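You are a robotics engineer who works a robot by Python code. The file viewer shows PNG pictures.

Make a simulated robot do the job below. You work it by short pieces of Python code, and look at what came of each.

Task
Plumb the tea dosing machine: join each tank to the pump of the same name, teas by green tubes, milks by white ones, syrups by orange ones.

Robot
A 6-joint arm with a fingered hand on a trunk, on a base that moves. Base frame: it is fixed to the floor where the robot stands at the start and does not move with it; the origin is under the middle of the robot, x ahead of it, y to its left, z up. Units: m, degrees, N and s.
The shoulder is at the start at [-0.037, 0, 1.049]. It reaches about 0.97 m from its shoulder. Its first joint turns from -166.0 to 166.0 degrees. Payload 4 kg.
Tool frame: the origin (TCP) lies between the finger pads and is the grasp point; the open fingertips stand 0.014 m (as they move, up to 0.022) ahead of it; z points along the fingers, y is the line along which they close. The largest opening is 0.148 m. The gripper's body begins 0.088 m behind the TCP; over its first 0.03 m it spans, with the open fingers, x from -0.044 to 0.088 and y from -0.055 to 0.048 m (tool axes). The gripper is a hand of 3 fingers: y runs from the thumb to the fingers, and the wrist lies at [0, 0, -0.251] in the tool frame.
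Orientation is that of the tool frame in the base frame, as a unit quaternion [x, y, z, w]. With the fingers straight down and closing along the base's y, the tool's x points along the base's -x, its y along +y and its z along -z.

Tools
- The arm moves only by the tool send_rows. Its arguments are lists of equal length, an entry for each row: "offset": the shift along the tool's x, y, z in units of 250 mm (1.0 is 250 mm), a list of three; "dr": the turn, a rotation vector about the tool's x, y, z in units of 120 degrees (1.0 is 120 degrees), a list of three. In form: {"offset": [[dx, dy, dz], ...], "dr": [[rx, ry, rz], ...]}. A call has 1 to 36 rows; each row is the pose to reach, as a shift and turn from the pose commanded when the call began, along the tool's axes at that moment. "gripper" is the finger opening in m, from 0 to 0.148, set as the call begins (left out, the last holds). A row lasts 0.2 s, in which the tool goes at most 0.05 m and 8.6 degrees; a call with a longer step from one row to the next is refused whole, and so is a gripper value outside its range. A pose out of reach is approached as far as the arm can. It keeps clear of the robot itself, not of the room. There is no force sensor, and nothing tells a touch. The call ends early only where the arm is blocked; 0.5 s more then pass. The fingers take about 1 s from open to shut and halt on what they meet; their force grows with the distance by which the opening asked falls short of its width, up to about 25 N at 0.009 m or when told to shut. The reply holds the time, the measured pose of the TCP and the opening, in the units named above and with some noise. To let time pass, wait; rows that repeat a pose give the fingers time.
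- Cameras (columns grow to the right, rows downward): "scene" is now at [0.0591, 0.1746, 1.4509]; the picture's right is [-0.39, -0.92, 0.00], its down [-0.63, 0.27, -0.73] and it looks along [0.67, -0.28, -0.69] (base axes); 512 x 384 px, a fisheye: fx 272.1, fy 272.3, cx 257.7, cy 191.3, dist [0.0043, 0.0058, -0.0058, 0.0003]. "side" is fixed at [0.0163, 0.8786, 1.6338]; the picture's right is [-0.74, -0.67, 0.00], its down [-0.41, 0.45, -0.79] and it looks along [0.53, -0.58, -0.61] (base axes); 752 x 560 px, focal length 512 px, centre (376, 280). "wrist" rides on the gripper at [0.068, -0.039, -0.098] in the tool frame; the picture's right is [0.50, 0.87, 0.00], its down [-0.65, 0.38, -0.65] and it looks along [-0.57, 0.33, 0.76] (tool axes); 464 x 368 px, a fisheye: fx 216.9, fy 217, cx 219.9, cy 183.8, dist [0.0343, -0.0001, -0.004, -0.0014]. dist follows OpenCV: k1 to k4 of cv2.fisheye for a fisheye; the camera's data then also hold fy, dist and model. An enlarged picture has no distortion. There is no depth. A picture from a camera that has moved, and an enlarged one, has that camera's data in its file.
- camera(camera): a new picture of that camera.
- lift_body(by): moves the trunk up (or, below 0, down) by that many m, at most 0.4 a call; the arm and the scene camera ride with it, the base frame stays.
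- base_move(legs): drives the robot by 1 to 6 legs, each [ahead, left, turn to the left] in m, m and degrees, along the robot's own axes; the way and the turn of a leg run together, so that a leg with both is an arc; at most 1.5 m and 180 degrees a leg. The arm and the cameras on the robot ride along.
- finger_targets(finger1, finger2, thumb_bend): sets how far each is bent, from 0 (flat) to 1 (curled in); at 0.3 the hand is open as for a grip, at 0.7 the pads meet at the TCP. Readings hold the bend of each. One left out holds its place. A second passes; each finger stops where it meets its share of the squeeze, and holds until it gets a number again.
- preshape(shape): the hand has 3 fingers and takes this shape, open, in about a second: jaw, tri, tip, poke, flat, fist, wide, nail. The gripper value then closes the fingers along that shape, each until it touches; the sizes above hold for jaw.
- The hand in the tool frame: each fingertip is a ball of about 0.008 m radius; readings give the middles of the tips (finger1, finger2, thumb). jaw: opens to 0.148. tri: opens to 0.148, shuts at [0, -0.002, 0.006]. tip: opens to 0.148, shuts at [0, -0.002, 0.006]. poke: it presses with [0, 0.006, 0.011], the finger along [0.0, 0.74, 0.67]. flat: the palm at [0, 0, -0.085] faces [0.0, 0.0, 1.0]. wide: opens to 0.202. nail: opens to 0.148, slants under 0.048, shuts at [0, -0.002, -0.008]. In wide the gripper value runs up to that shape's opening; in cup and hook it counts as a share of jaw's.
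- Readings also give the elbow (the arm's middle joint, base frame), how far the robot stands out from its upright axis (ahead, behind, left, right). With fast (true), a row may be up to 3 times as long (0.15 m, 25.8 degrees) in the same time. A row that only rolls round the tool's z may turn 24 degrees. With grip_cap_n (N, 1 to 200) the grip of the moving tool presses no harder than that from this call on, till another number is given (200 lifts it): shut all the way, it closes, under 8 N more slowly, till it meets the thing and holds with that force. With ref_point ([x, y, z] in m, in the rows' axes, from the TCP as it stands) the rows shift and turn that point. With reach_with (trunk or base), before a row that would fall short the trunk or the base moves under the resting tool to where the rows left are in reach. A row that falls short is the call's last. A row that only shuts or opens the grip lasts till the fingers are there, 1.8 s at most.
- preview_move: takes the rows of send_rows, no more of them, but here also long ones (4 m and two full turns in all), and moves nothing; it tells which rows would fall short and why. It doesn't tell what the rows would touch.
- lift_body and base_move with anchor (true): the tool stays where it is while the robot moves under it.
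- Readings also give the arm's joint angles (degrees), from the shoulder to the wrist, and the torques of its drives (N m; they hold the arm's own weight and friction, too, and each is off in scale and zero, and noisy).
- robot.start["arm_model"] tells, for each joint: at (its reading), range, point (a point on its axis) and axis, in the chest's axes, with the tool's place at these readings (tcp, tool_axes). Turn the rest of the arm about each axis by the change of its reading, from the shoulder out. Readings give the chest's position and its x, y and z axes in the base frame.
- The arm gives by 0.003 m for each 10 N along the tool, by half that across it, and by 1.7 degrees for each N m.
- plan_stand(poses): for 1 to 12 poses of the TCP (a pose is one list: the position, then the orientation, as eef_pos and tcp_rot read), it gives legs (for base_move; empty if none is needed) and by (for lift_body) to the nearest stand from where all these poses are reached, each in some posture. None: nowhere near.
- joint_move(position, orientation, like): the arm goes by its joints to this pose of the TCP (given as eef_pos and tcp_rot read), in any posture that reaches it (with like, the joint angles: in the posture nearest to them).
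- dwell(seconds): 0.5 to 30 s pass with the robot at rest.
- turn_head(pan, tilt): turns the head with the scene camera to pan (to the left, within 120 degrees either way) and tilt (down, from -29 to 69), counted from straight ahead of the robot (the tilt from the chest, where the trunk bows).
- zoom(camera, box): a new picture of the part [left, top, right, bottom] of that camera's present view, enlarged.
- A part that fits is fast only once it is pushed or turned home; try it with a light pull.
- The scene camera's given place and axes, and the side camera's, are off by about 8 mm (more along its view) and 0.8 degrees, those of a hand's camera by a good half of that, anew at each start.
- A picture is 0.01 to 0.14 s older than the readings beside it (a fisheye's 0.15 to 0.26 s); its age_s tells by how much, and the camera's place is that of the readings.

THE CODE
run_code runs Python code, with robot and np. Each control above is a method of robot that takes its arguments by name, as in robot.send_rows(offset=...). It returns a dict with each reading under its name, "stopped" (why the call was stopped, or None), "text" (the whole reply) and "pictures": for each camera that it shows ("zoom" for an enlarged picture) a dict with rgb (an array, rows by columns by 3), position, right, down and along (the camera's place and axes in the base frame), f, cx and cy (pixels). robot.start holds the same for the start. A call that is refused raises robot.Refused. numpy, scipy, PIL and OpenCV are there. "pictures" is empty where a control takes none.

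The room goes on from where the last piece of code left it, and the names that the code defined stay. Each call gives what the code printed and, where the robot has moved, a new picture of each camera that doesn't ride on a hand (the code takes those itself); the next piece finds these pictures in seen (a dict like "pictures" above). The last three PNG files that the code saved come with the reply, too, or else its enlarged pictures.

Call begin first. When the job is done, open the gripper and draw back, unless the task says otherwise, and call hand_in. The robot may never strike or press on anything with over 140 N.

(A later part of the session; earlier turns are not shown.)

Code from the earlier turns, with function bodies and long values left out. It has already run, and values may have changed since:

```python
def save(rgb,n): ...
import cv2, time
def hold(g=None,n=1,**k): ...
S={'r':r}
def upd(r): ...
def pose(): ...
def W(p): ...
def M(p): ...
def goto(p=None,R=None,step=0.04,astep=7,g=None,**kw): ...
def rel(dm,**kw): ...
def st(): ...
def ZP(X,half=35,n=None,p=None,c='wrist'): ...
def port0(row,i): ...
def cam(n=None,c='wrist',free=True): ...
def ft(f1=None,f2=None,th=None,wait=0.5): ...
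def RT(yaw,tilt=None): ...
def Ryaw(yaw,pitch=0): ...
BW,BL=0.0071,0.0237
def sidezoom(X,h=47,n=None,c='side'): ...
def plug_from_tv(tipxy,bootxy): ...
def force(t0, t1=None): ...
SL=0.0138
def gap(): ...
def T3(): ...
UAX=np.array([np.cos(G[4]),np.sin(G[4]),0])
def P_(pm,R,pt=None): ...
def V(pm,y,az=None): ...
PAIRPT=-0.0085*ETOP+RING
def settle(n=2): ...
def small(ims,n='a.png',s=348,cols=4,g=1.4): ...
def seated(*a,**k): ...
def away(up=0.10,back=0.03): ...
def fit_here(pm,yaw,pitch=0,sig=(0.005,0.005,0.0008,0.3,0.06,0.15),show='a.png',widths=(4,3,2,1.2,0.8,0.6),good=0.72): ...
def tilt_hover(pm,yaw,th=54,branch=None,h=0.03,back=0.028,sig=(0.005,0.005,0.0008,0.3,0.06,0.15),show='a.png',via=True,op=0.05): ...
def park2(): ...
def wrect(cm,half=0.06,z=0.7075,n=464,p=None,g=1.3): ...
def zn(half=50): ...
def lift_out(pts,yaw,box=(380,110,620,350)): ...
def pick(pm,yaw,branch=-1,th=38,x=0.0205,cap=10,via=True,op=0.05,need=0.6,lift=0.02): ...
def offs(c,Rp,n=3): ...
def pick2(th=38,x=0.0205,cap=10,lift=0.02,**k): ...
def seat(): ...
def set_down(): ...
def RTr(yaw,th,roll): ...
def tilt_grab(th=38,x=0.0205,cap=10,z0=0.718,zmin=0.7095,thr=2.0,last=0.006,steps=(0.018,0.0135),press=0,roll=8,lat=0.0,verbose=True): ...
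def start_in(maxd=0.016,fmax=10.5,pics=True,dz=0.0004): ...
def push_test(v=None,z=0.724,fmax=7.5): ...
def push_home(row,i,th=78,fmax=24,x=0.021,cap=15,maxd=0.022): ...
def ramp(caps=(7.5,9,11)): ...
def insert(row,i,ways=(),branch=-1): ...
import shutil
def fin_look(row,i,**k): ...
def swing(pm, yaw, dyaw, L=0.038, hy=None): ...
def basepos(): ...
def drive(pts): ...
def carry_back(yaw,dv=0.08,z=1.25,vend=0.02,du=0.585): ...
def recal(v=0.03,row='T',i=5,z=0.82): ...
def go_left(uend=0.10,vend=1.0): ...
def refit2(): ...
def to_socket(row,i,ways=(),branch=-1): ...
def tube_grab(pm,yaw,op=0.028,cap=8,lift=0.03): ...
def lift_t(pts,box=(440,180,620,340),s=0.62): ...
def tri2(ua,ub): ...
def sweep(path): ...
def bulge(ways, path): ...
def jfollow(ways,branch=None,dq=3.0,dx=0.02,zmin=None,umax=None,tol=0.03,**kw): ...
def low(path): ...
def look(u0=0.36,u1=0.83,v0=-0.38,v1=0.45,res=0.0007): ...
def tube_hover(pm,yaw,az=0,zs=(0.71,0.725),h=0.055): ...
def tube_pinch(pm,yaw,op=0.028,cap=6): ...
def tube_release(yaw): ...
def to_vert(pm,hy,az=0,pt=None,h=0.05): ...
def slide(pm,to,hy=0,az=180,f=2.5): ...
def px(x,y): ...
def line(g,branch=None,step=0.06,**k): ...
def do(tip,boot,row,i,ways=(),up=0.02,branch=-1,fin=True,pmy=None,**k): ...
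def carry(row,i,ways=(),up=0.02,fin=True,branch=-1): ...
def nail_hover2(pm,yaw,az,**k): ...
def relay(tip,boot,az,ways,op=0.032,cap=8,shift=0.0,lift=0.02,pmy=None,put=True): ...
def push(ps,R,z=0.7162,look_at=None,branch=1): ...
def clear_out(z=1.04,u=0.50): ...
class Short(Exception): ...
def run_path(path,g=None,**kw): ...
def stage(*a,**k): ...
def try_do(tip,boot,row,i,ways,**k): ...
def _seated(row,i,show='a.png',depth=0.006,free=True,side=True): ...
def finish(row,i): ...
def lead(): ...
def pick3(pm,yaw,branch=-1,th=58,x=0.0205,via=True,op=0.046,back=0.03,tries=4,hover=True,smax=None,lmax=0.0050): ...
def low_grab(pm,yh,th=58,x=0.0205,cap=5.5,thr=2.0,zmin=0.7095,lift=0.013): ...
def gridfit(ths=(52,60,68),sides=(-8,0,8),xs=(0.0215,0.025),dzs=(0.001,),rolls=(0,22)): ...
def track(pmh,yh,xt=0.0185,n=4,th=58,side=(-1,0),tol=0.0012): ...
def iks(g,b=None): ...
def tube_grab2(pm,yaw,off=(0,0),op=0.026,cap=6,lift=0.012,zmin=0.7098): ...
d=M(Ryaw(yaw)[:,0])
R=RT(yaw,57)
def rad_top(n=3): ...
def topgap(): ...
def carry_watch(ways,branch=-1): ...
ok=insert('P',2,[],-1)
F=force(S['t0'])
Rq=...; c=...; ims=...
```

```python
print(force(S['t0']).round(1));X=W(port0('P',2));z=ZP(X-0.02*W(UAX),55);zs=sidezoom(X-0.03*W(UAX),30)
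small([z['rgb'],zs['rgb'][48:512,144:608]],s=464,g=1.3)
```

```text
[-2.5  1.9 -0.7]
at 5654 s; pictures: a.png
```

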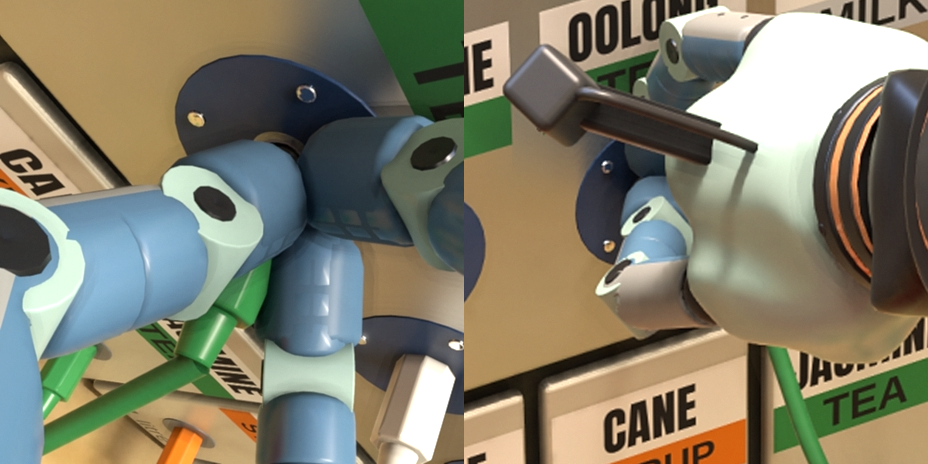

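```python
rel((0,0,0.005),step=0.0015);rel(-UAX*0.014+[0,0,0.004],step=0.004);upd(hold(0.036,n=3,grip_cap_n=11));settle(2)
X=W(port0('P',2));z=ZP(X-0.02*W(UAX),55);zs=sidezoom(X-0.03*W(UAX),30)
small([z['rgb'],zs['rgb'][48:512,144:608]],s=464,g=1.3)
```

```text
at 5658 s; pictures: scene, side, a.png
```

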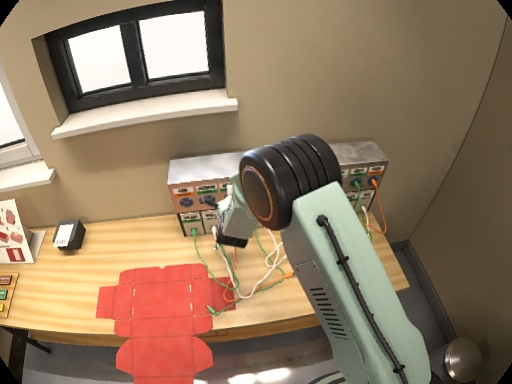

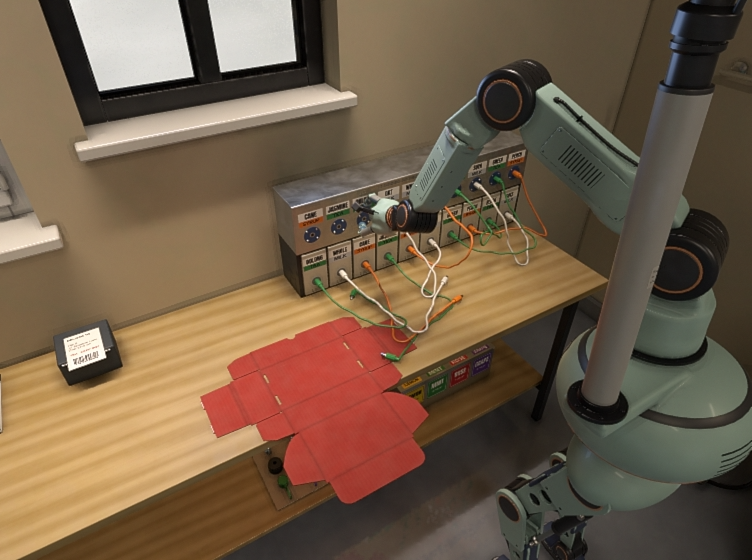

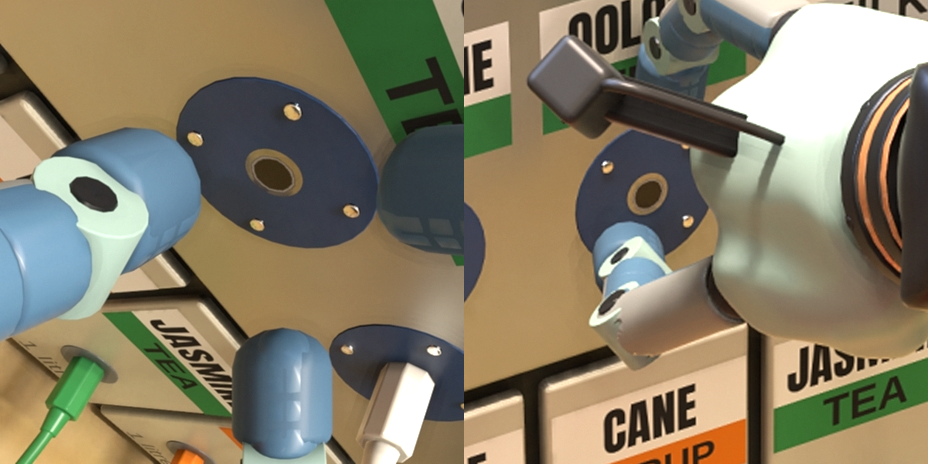

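```python
away(0.10,0.07);look(0.42,0.82,0.0,0.50,res=0.0005)
zs=sidezoom(W((0.65,0.28,0.74)),60);save(zs['rgb'],'b.png')
```

```text
at 5668 s; pictures: scene, side, a.png, b.png
```

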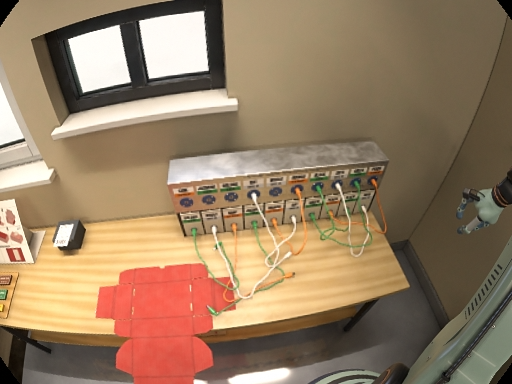

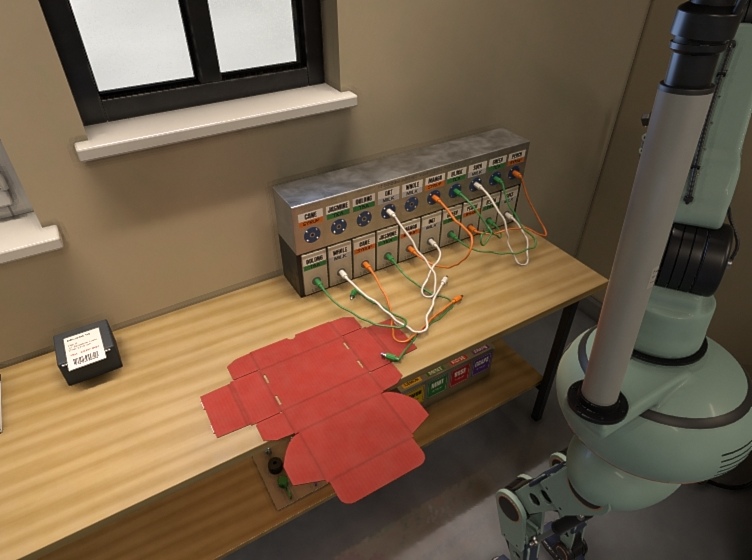

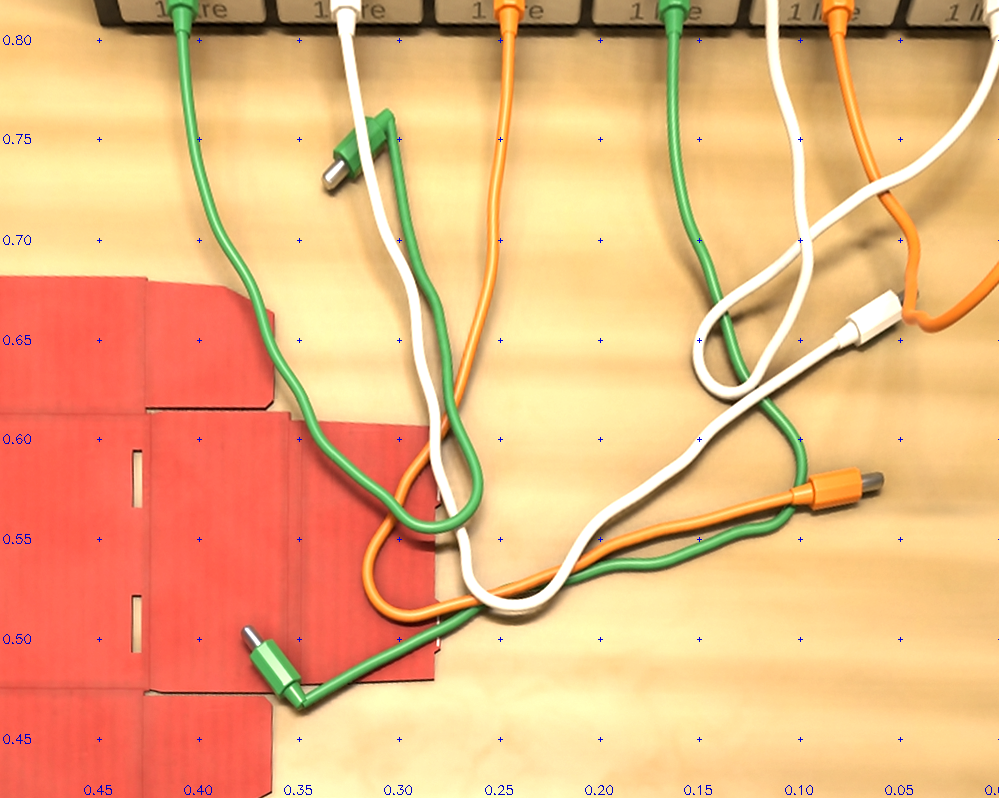

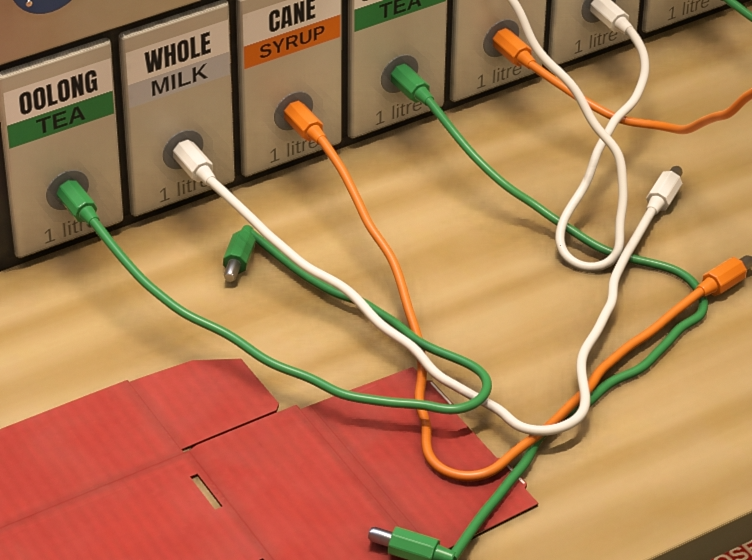

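```python
tube_hover((0.585,0.263,0.72),12,az=180,zs=(0.715,0.735),h=0.06);st()
```

```text
t 5682.0 M [0.5842 0.2664 0.7711] q [-20.9, 56.1, 0.0, 91.7, -4.4, 27.9, -77.3] w 0.0399 err [ 0.01 -0.3  -0.42] [-0.23  0.08 -0.  ]
at 5682 s; pictures: scene, side, a.png
```

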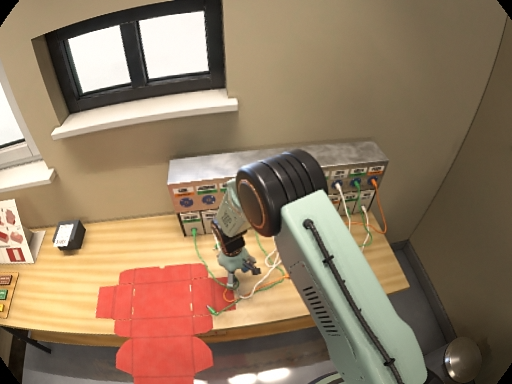

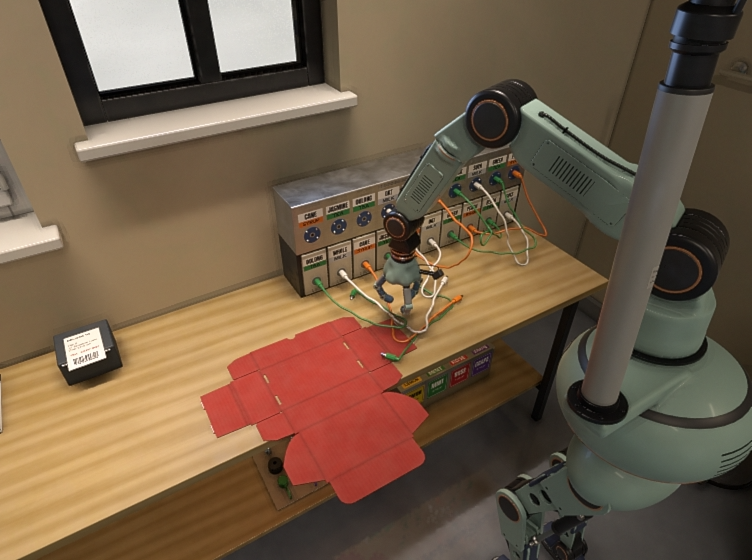

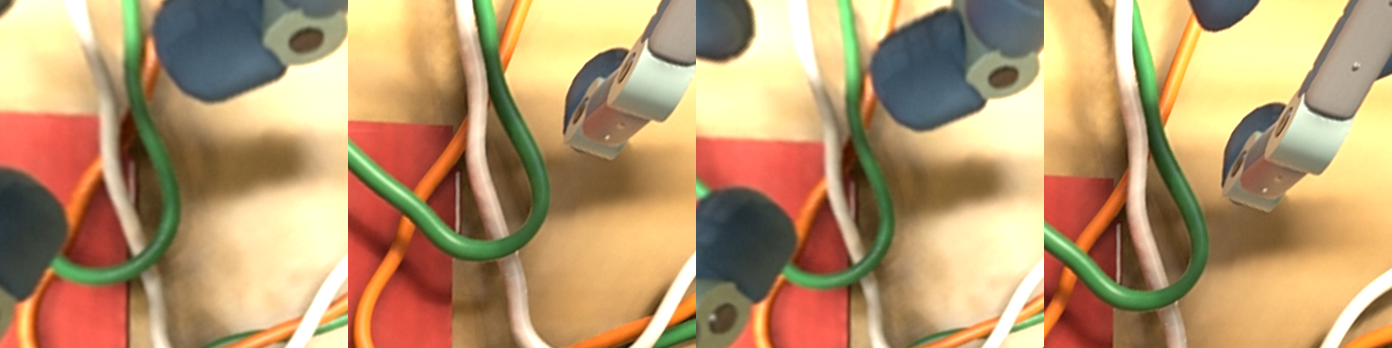

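```python
tube_pinch((0.579,0.2635,0.7245),8,op=0.025,cap=6);ims=[ZP(pose()[0],70)['rgb']]
rel((0,0,0.03),step=0.006);upd(hold(n=2));print(S['r']['width']);zs=sidezoom(W((0.63,0.29,0.74)),55)
small(ims+[ZP(pose()[0],70)['rgb'],zs['rgb'][48:512,144:608]],s=464,g=1.2)
```

```text
0.0 [[-2.6, -8.1, -7.2], [-5.6, 8.2, -6.1], [7.7, -1.0, -6.1]]
0.0
at 5690 s; pictures: scene, side, a.png
```

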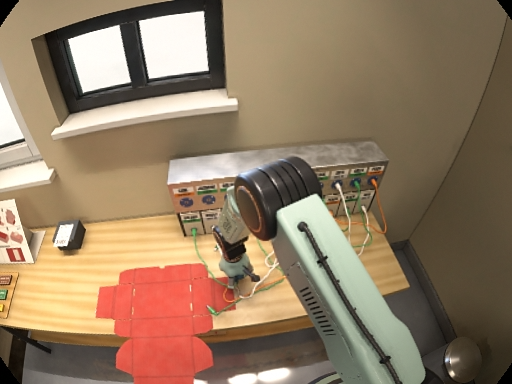

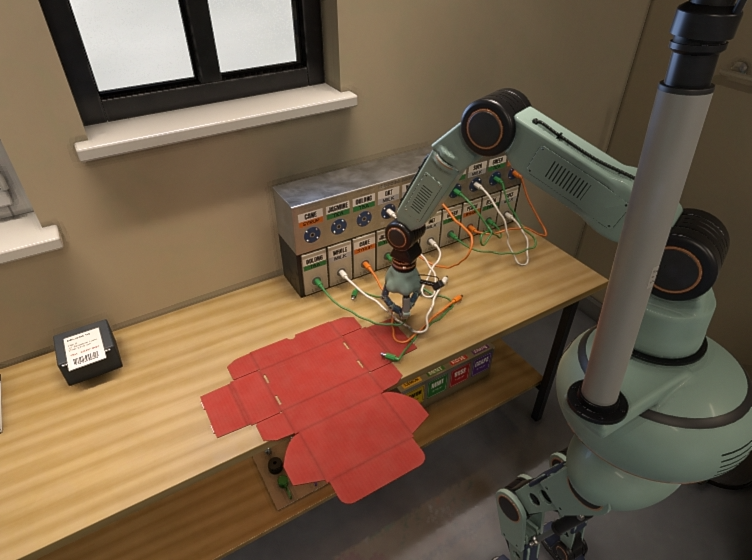

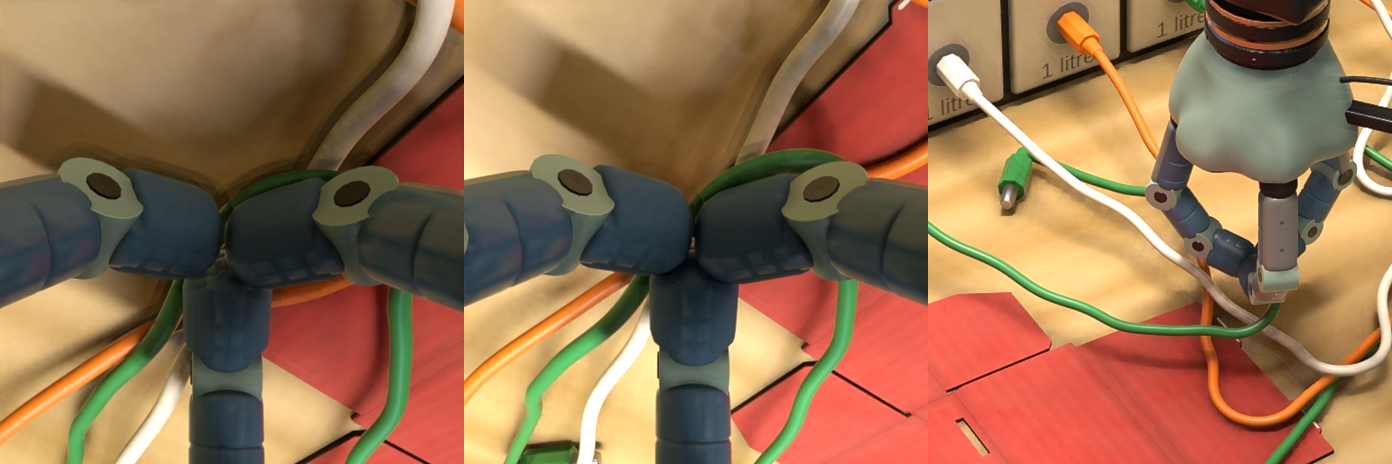

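```python
lift_t([(0.55,0.255,0.785,-5),(0.545,0.26,0.85,0),(0.535,0.33,0.86,35)],box=(290,220,490,370))
```

```text
0.0 0.0 0.0
at 5698 s; pictures: scene, side, a.png
```

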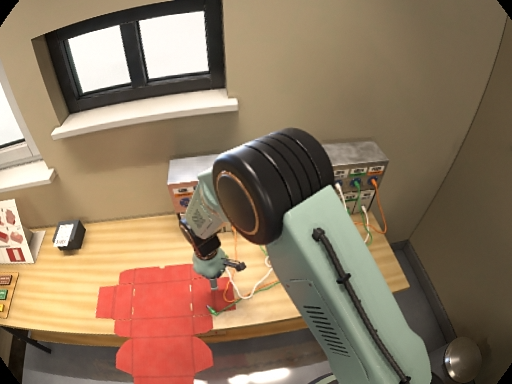

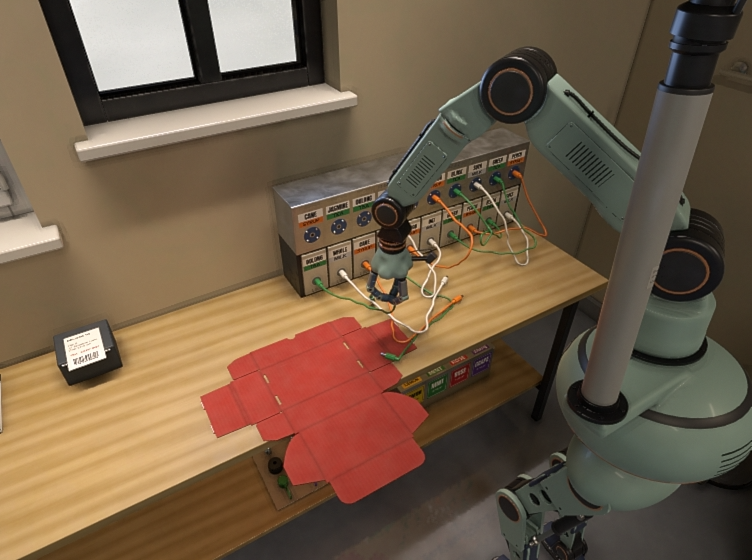

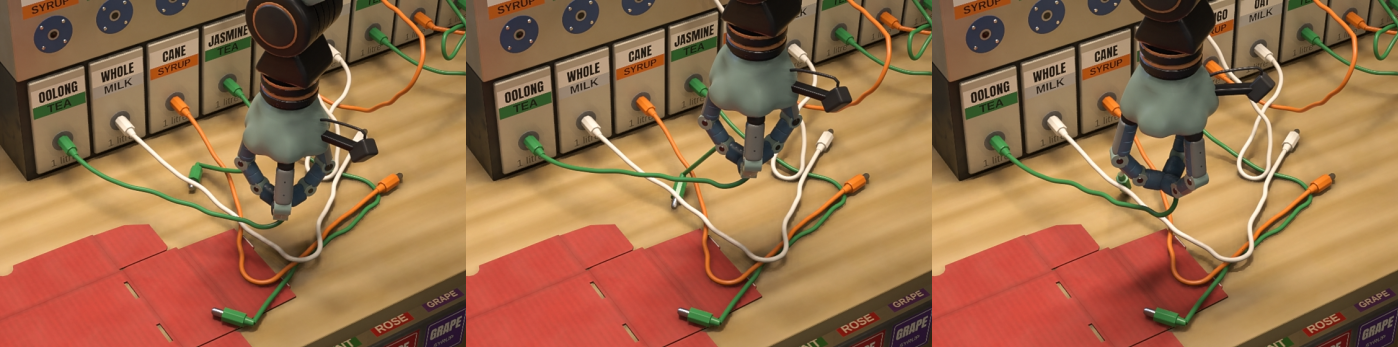

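```python
jfollow([V((0.53,0.33,0.90),35)],1,dq=1.8,dx=0.012);upd(hold(n=2));zs=sidezoom(W((0.63,0.33,0.79)),60);p=cam()
save(np.hstack([zs['rgb'],cv2.resize(p['rgb'],(706,560))]),'a.png')
```

```text
at 5700 s; pictures: scene, side, a.png
```

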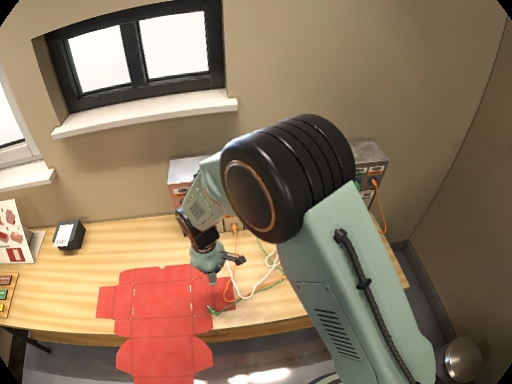

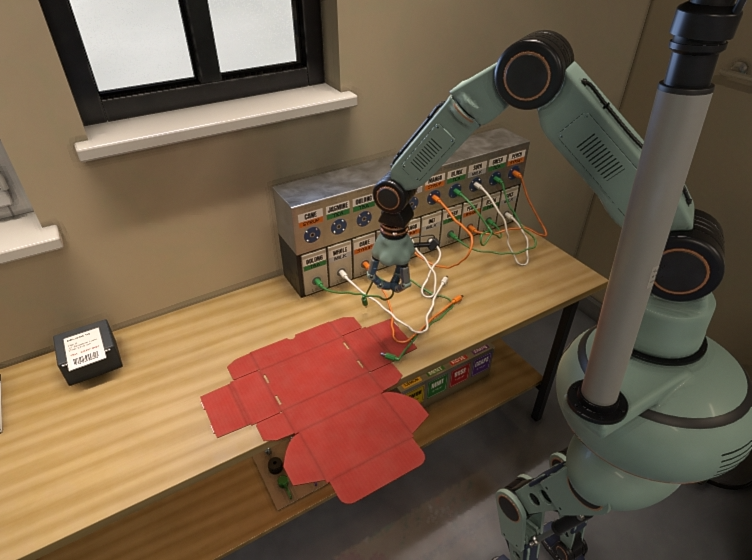

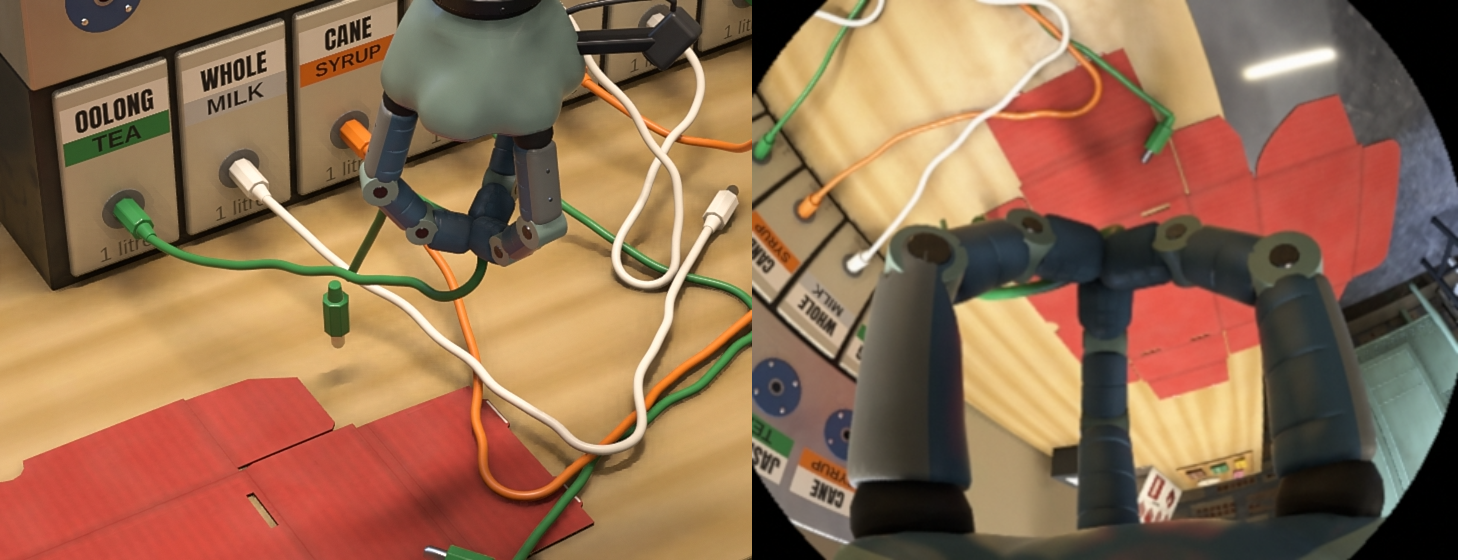

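```python
lift_t([(0.56,0.33,0.91,60),(0.565,0.34,0.91,95),(0.555,0.42,0.89,85)],box=(260,220,470,377))
```

```text
0.0 0.0 0.0
at 5712 s; pictures: scene, side, a.png
```

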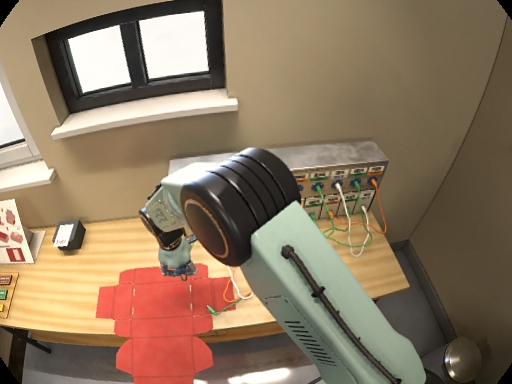

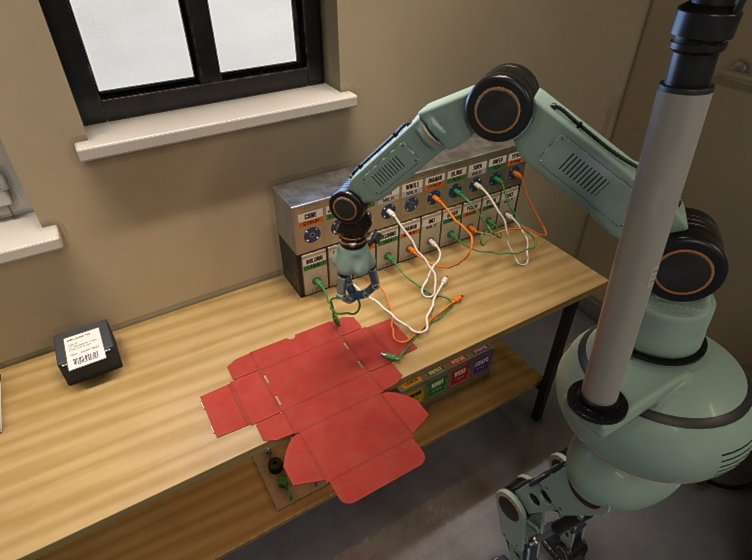

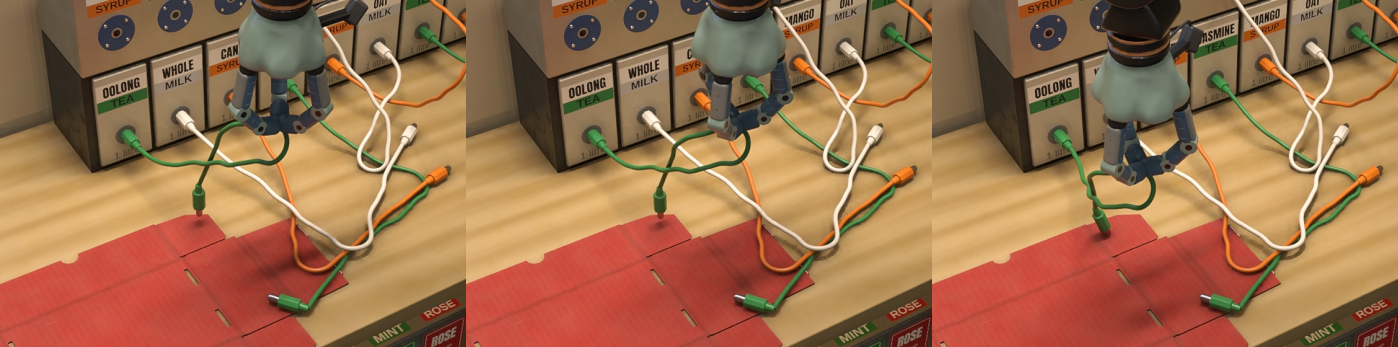

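```python
print(iks(V((0.53,0.55,0.90),70),1))
lift_t([(0.55,0.43,0.91,80),(0.535,0.55,0.905,70),(0.535,0.55,0.88,70)],box=(240,230,450,387))
zs=sidezoom(W((0.60,0.50,0.78)),50);save(np.hstack([zs['rgb'],cv2.resize(cam()['rgb'],(706,560))]),'b.png')
```

```text
[[-47, 58, 0, 63, -4, 55, -110]]
0.0 0.0 0.0
at 5718 s; pictures: scene, side, a.png, b.png
```

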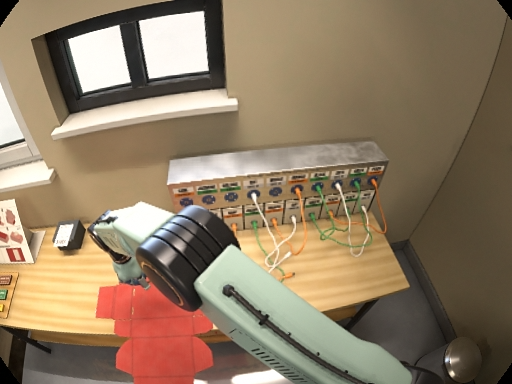

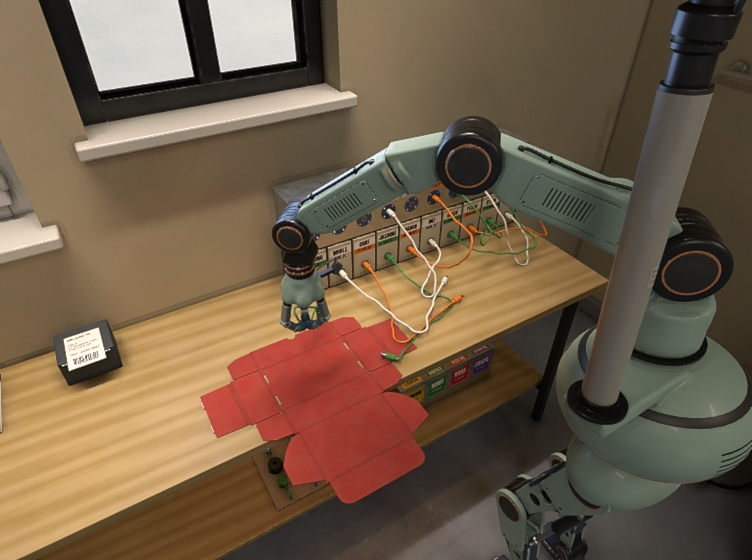

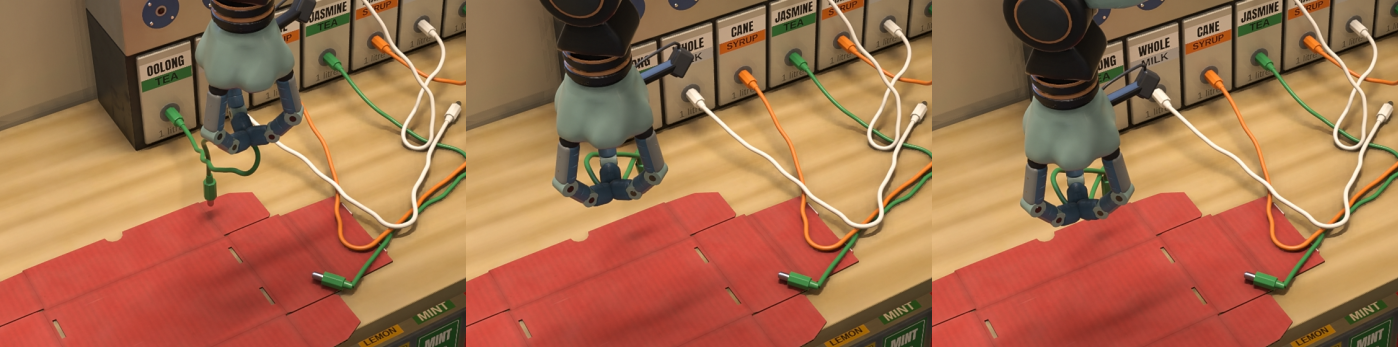

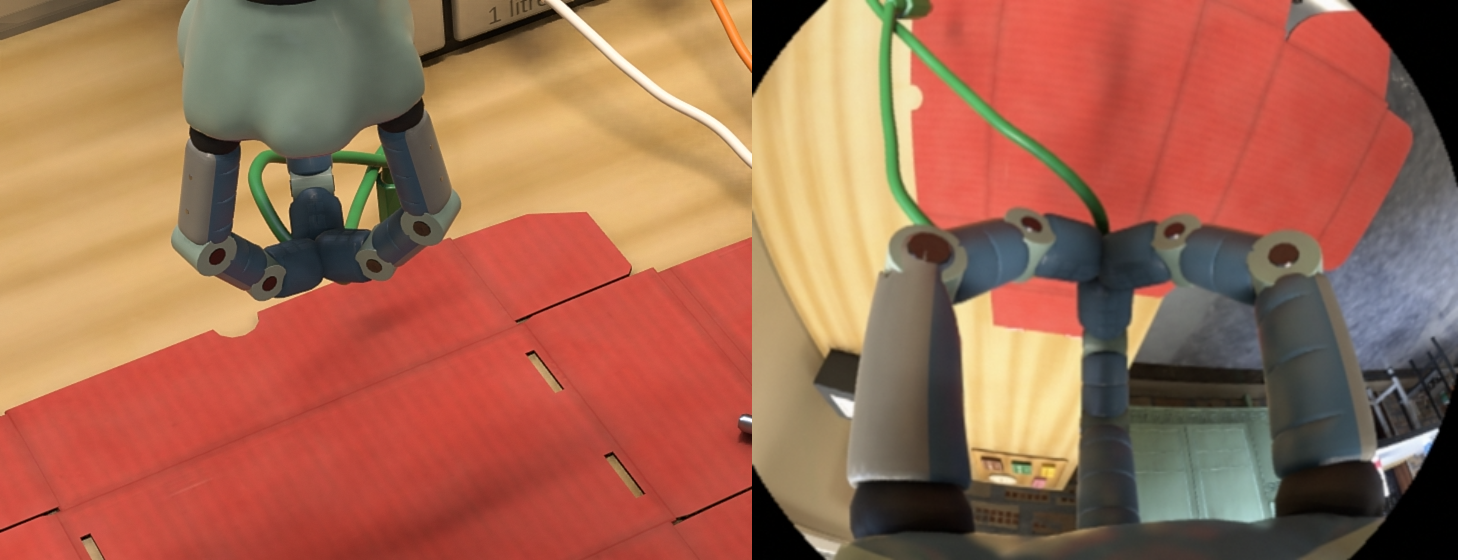

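```python
lift_t([(0.54,0.52,0.82,85),(0.54,0.45,0.77,90),(0.545,0.39,0.74,85)],box=(260,250,450,392))
```

```text
0.0 0.0 0.0
at 5726 s; pictures: scene, side, a.png
```

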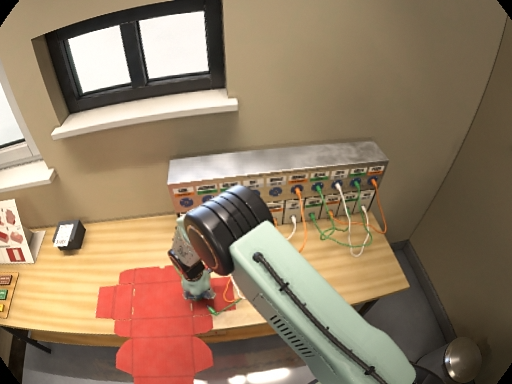

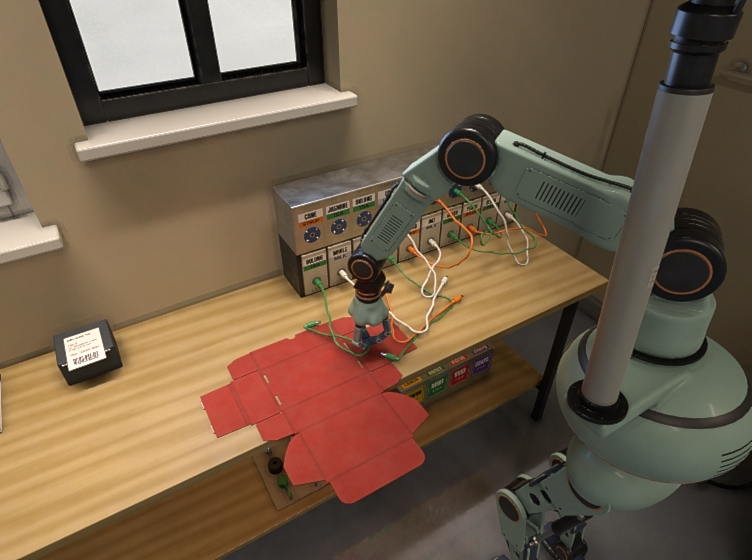

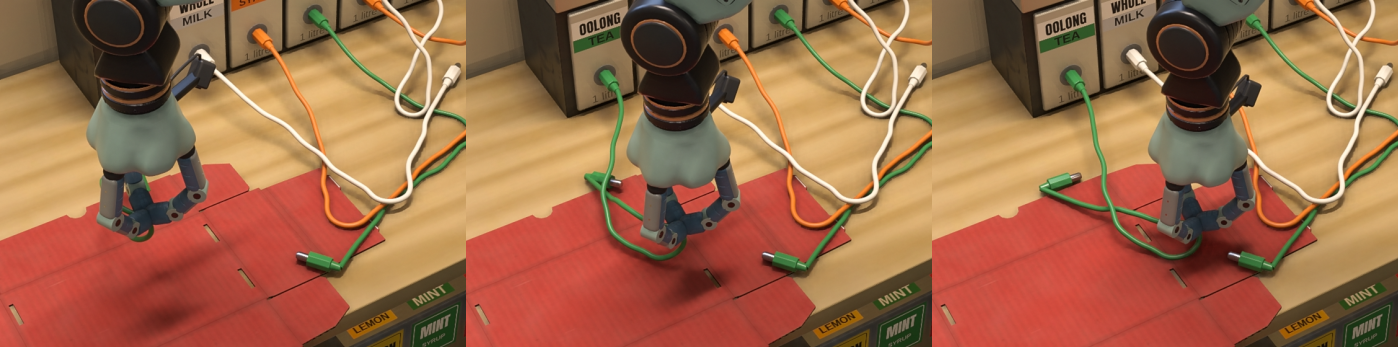

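```python
goto(*V((0.545,0.392,0.722),85),step=0.004);tube_release(70);upd(hold(0.046,n=2));look(0.42,0.82,0.2,0.68,res=0.0005)
```

```text
at 5747 s; pictures: scene, side, a.png
```

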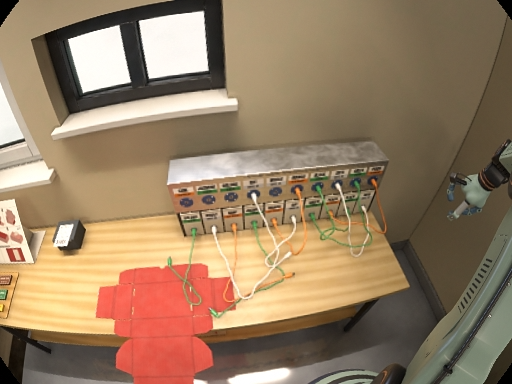

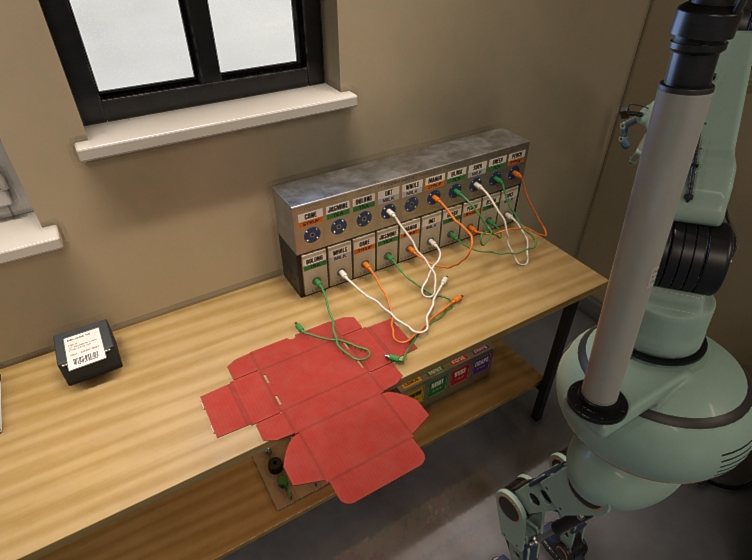

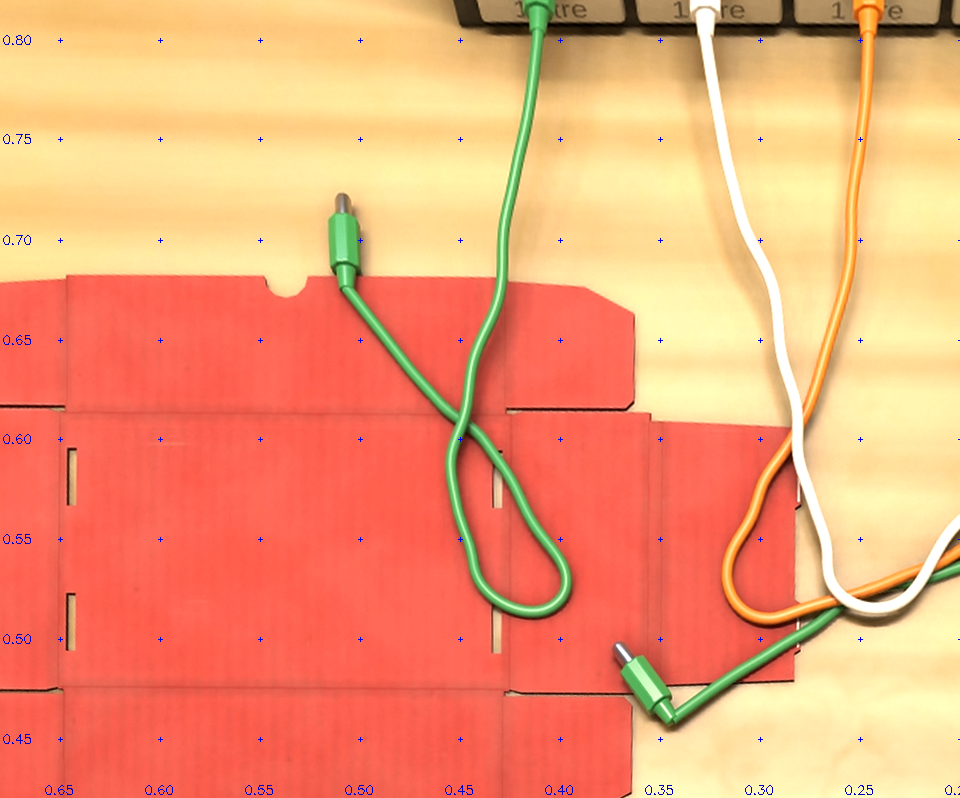

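```python
pm,yaw=plug_from_tv((342,193),(347,288));print(pm,yaw)
for y_ in (0,10,20): print(y_,iks(P_(pm,RT(y_,55),PAIRPT),-1))
WA=[(0.67,0.49,0.78,12),(0.66,0.42,0.87,8),(0.68,0.30,0.915,2),(0.715,0.247,0.907,0)]
for q in WA: print(iks(P_(q[:3],RT(q[3],59),PAIRPT),-1))
if iks(P_(pm,RT(5,55),PAIRPT),-1):
    yaw=6;d=M(Ryaw(yaw)[:,0]);R=RT(yaw,55)
    upd(robot.preshape(shape='jaw'));upd(hold(0.046,n=1));stage(pm-0.045*d,R,PAIRPT,-1);line(P_(pm-0.045*d+[0,0,0.11],R,PAIRPT),-1)
    tilt_hover(pm,yaw,th=55,branch=-1,via=False,show=None,op=0.046,back=0.03);st()
    small(list(S['ims'])+[wrect(pm-0.02*d,0.085,0.712)],s=464,g=1)
```

```text
[0.6953 0.5075 0.712 ] 3.0127875041832772
0 [[-45, 85, 0, 59, 73, -40, 19]]
10 [[-43, 82, 0, 67, 53, -36, 30]]
20 [[-39, 80, 0, 71, 33, -34, 41]]
[[-43, 70, 0, 85, 43, -44, 41]]
[[-40, 54, 0, 103, 42, -46, 43]]
[[-29, 45, 0, 115, 35, -46, 47]]
[[-22, 47, 0, 112, 29, -45, 49]]
Traceback (most recent call last):
  File "code369", line 7, in <module>
    upd(robot.preshape(shape='jaw'));upd(hold(0.046,n=1));stage(pm-0.045*d,R,PAIRPT,-1);line(P_(pm-0.045*d+[0,0,0.11],R,PAIRPT),-1)
                                                          ~~~~~^^^^^^^^^^^^^^^^^^^^^^^^
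  File "code277", line 23, in stage
    try: return _stage(*a,**k)
                ~~~~~~^^^^^^^^
  File "code268", line 8, in stage
    raise RuntimeError('no safe staging')
RuntimeError: no safe staging
at 5751 s; pictures: scene, side
```

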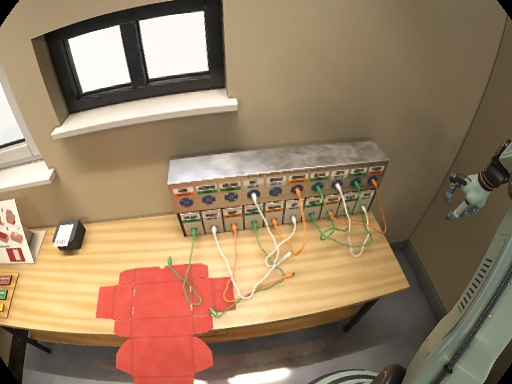

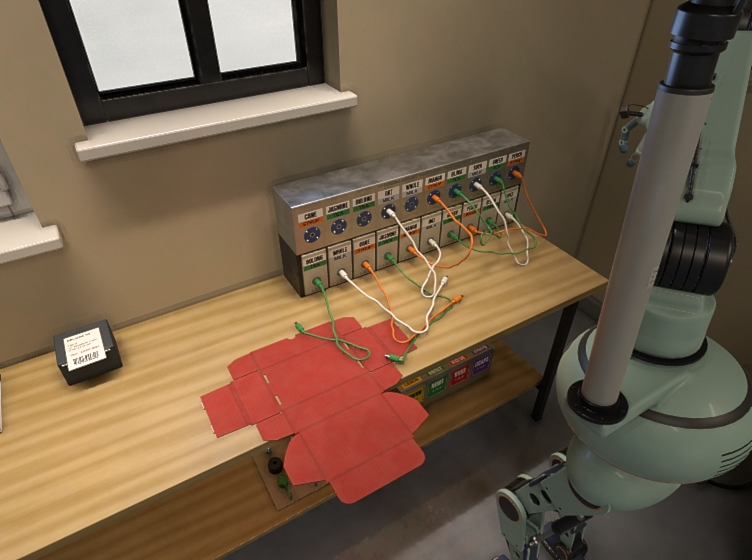

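```python
def stage_via(pm,R,pt,branch,vias):
    for v_,y_,t_ in vias:
        try: stage(np.array([0.58,v_,0.9]),RT(y_,t_),pt,branch);break
        except RuntimeError as e: print('via',v_,y_,e)
    else: raise RuntimeError('no via')
    line(P_((0.58,pm[1],1.04),R,pt),branch)
stage_via(pm,R,PAIRPT,-1,[(0.45,45,55),(0.475,80,57),(0.3,0,57)]);line(P_(pm-0.045*d+[0,0,0.11],R,PAIRPT),-1)
tilt_hover(pm,yaw,th=55,branch=-1,via=False,show=None,op=0.046,back=0.03);st()
small(list(S['ims'])+[wrect(pm-0.02*d,0.085,0.712)],s=464,g=1)
```

```text
plug [0.6941 0.5074 0.7115] [ 1.3 -3.1] {'x': [-1.1, 0.0, -0.5, 1.5, 3.0, -4.7], 'inl': 95, 'n': 113, 'mad': 0.054}
t 5766.1 M [0.6823 0.505  0.751 ] q [-44.7, 77.2, 0.0, 71.3, 60.5, -38.8, 27.7] w 0.0477 err [ 0.29 -0.69 -0.84] [-0.02  0.14 -0.15]
at 5766 s; pictures: scene, side, a.png
```

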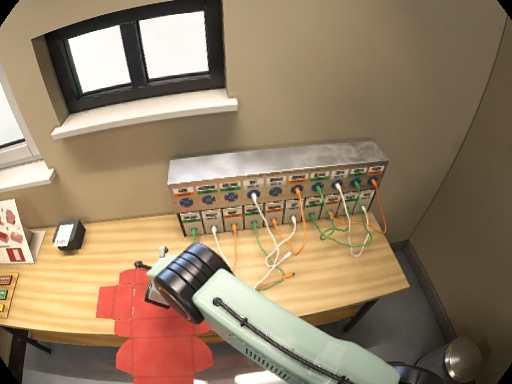

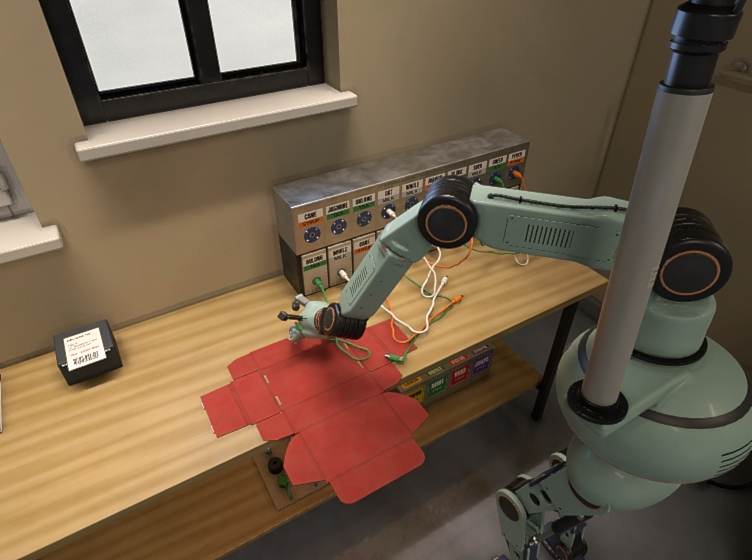

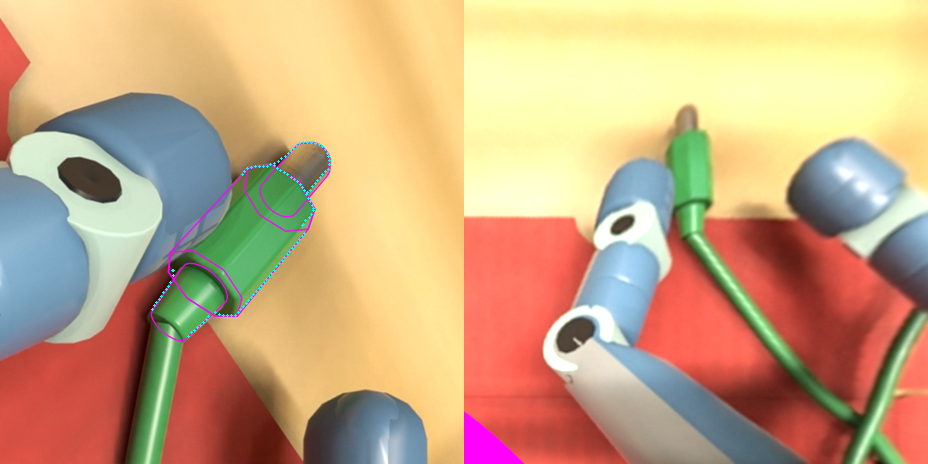

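```python
ok=pick2(th=56,x=0.0195,cap=5.5,lift=0.013,roll=2,steps=(0.018,),last=0.0,verbose=False);print(ok,'lead',lead(),'top',topgap(),S['r']['bend'],T3())
```

```text
shut [-0.3 -0.3  2.2] 0.0165 [[-18.8, -13.6, 6.6], [-19.6, 12.0, 5.6], [-13.2, -1.5, 19.4]] 25.1
eff tilt 58.9 side -3.3 tip [ 4.9  4.4 38.3] fingers [[-19.9, -9.9, 7.8], [-22.0, 9.3, 6.3], [-12.2, -0.5, 22.2]] {'x': [2.5, -0.1, -1.4, 11.4, -9.4, -2.3], 'inl': 20, 'n': 74, 'mad': 0.174} 0.0117
held False 19.4 seat 7.1
False lead 0.008766938539475824 top 0.022194593429275603 [0.69, 0.69, 0.67] [[-4.5, -9.3, 5.0], [-6.3, 10.0, 4.9], [12.0, -0.4, 4.6]]
at 5787 s; pictures: scene, side, a.png
```

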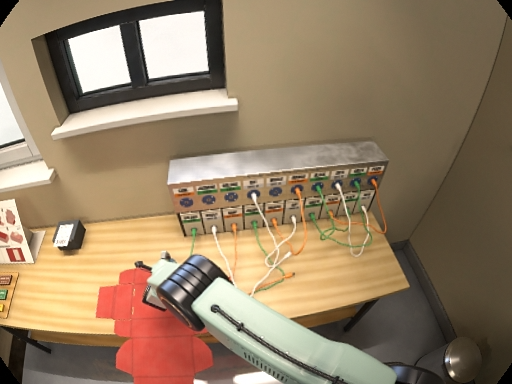

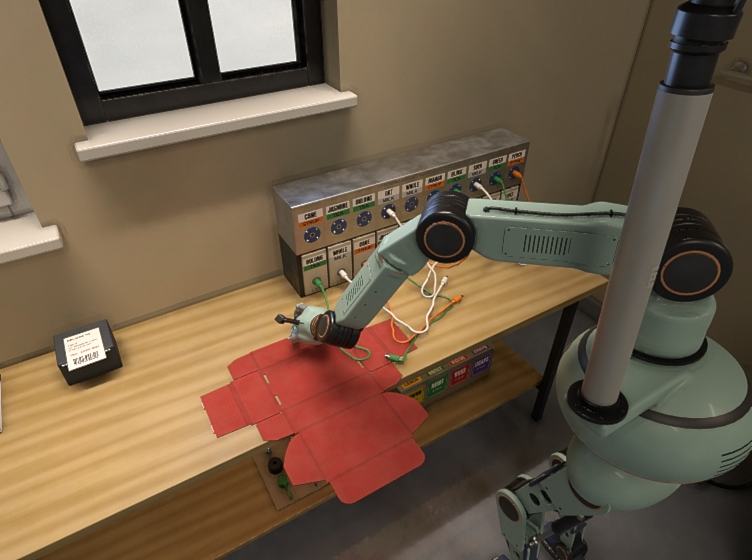

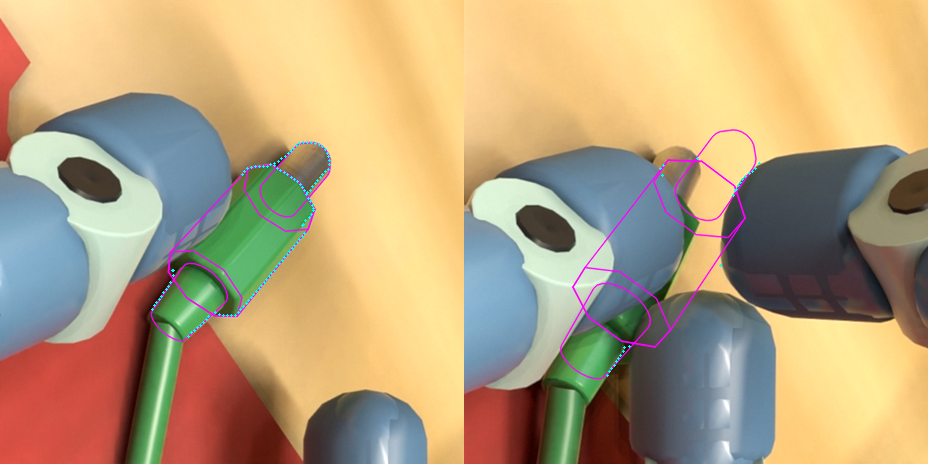

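```python
rel((-0.005,0,0.016),step=0.007);upd(hold(0.044,n=3));fit_here((0.694,0.5074,0.712),2,show=None);ims=list(S['ims'])
c,Rp=S['tp']
for th_ in (38,42,46):
    for y_ in (2,12,20): print(th_,y_,iks(P_(M(c)-[0.01,0,0],RTr(y_,th_,2),PAIRPT),-1))
for q in [(0.665,0.545,0.72,45),(0.655,0.56,0.72,55)]: print(iks(P_(q[:3],RTr(q[3],42,2),PAIRPT),-1))
small(ims,s=464,g=1)
```

```text
plug [0.6984 0.4989 0.7094] [ 9.8 -1.3] {'x': [-2.9, -8.9, 0.9, 23.1, 5.4, 5.8], 'inl': 116, 'n': 143, 'mad': 0.116}
38 2 [[-40, 81, 0, 55, 105, -25, -16]]
38 12 [[-38, 79, 0, 60, 93, -17, -12]]
38 20 [[-37, 78, 0, 63, 79, -11, -6]]
42 2 [[-41, 81, 0, 58, 92, -26, -2]]
42 12 [[-39, 79, 0, 63, 73, -19, 7]]
42 20 [[-37, 78, 0, 66, 54, -15, 19]]
46 2 [[-42, 82, 0, 59, 81, -29, 9]]
46 12 [[-40, 79, 0, 65, 60, -24, 21]]
46 20 [[-37, 78, 0, 68, 41, -20, 32]]
[[-36, 75, 0, 69, -30, -11, 82]]
[[-35, 76, 0, 66, -64, -14, 108]]
at 5790 s; pictures: scene, side, a.png
```

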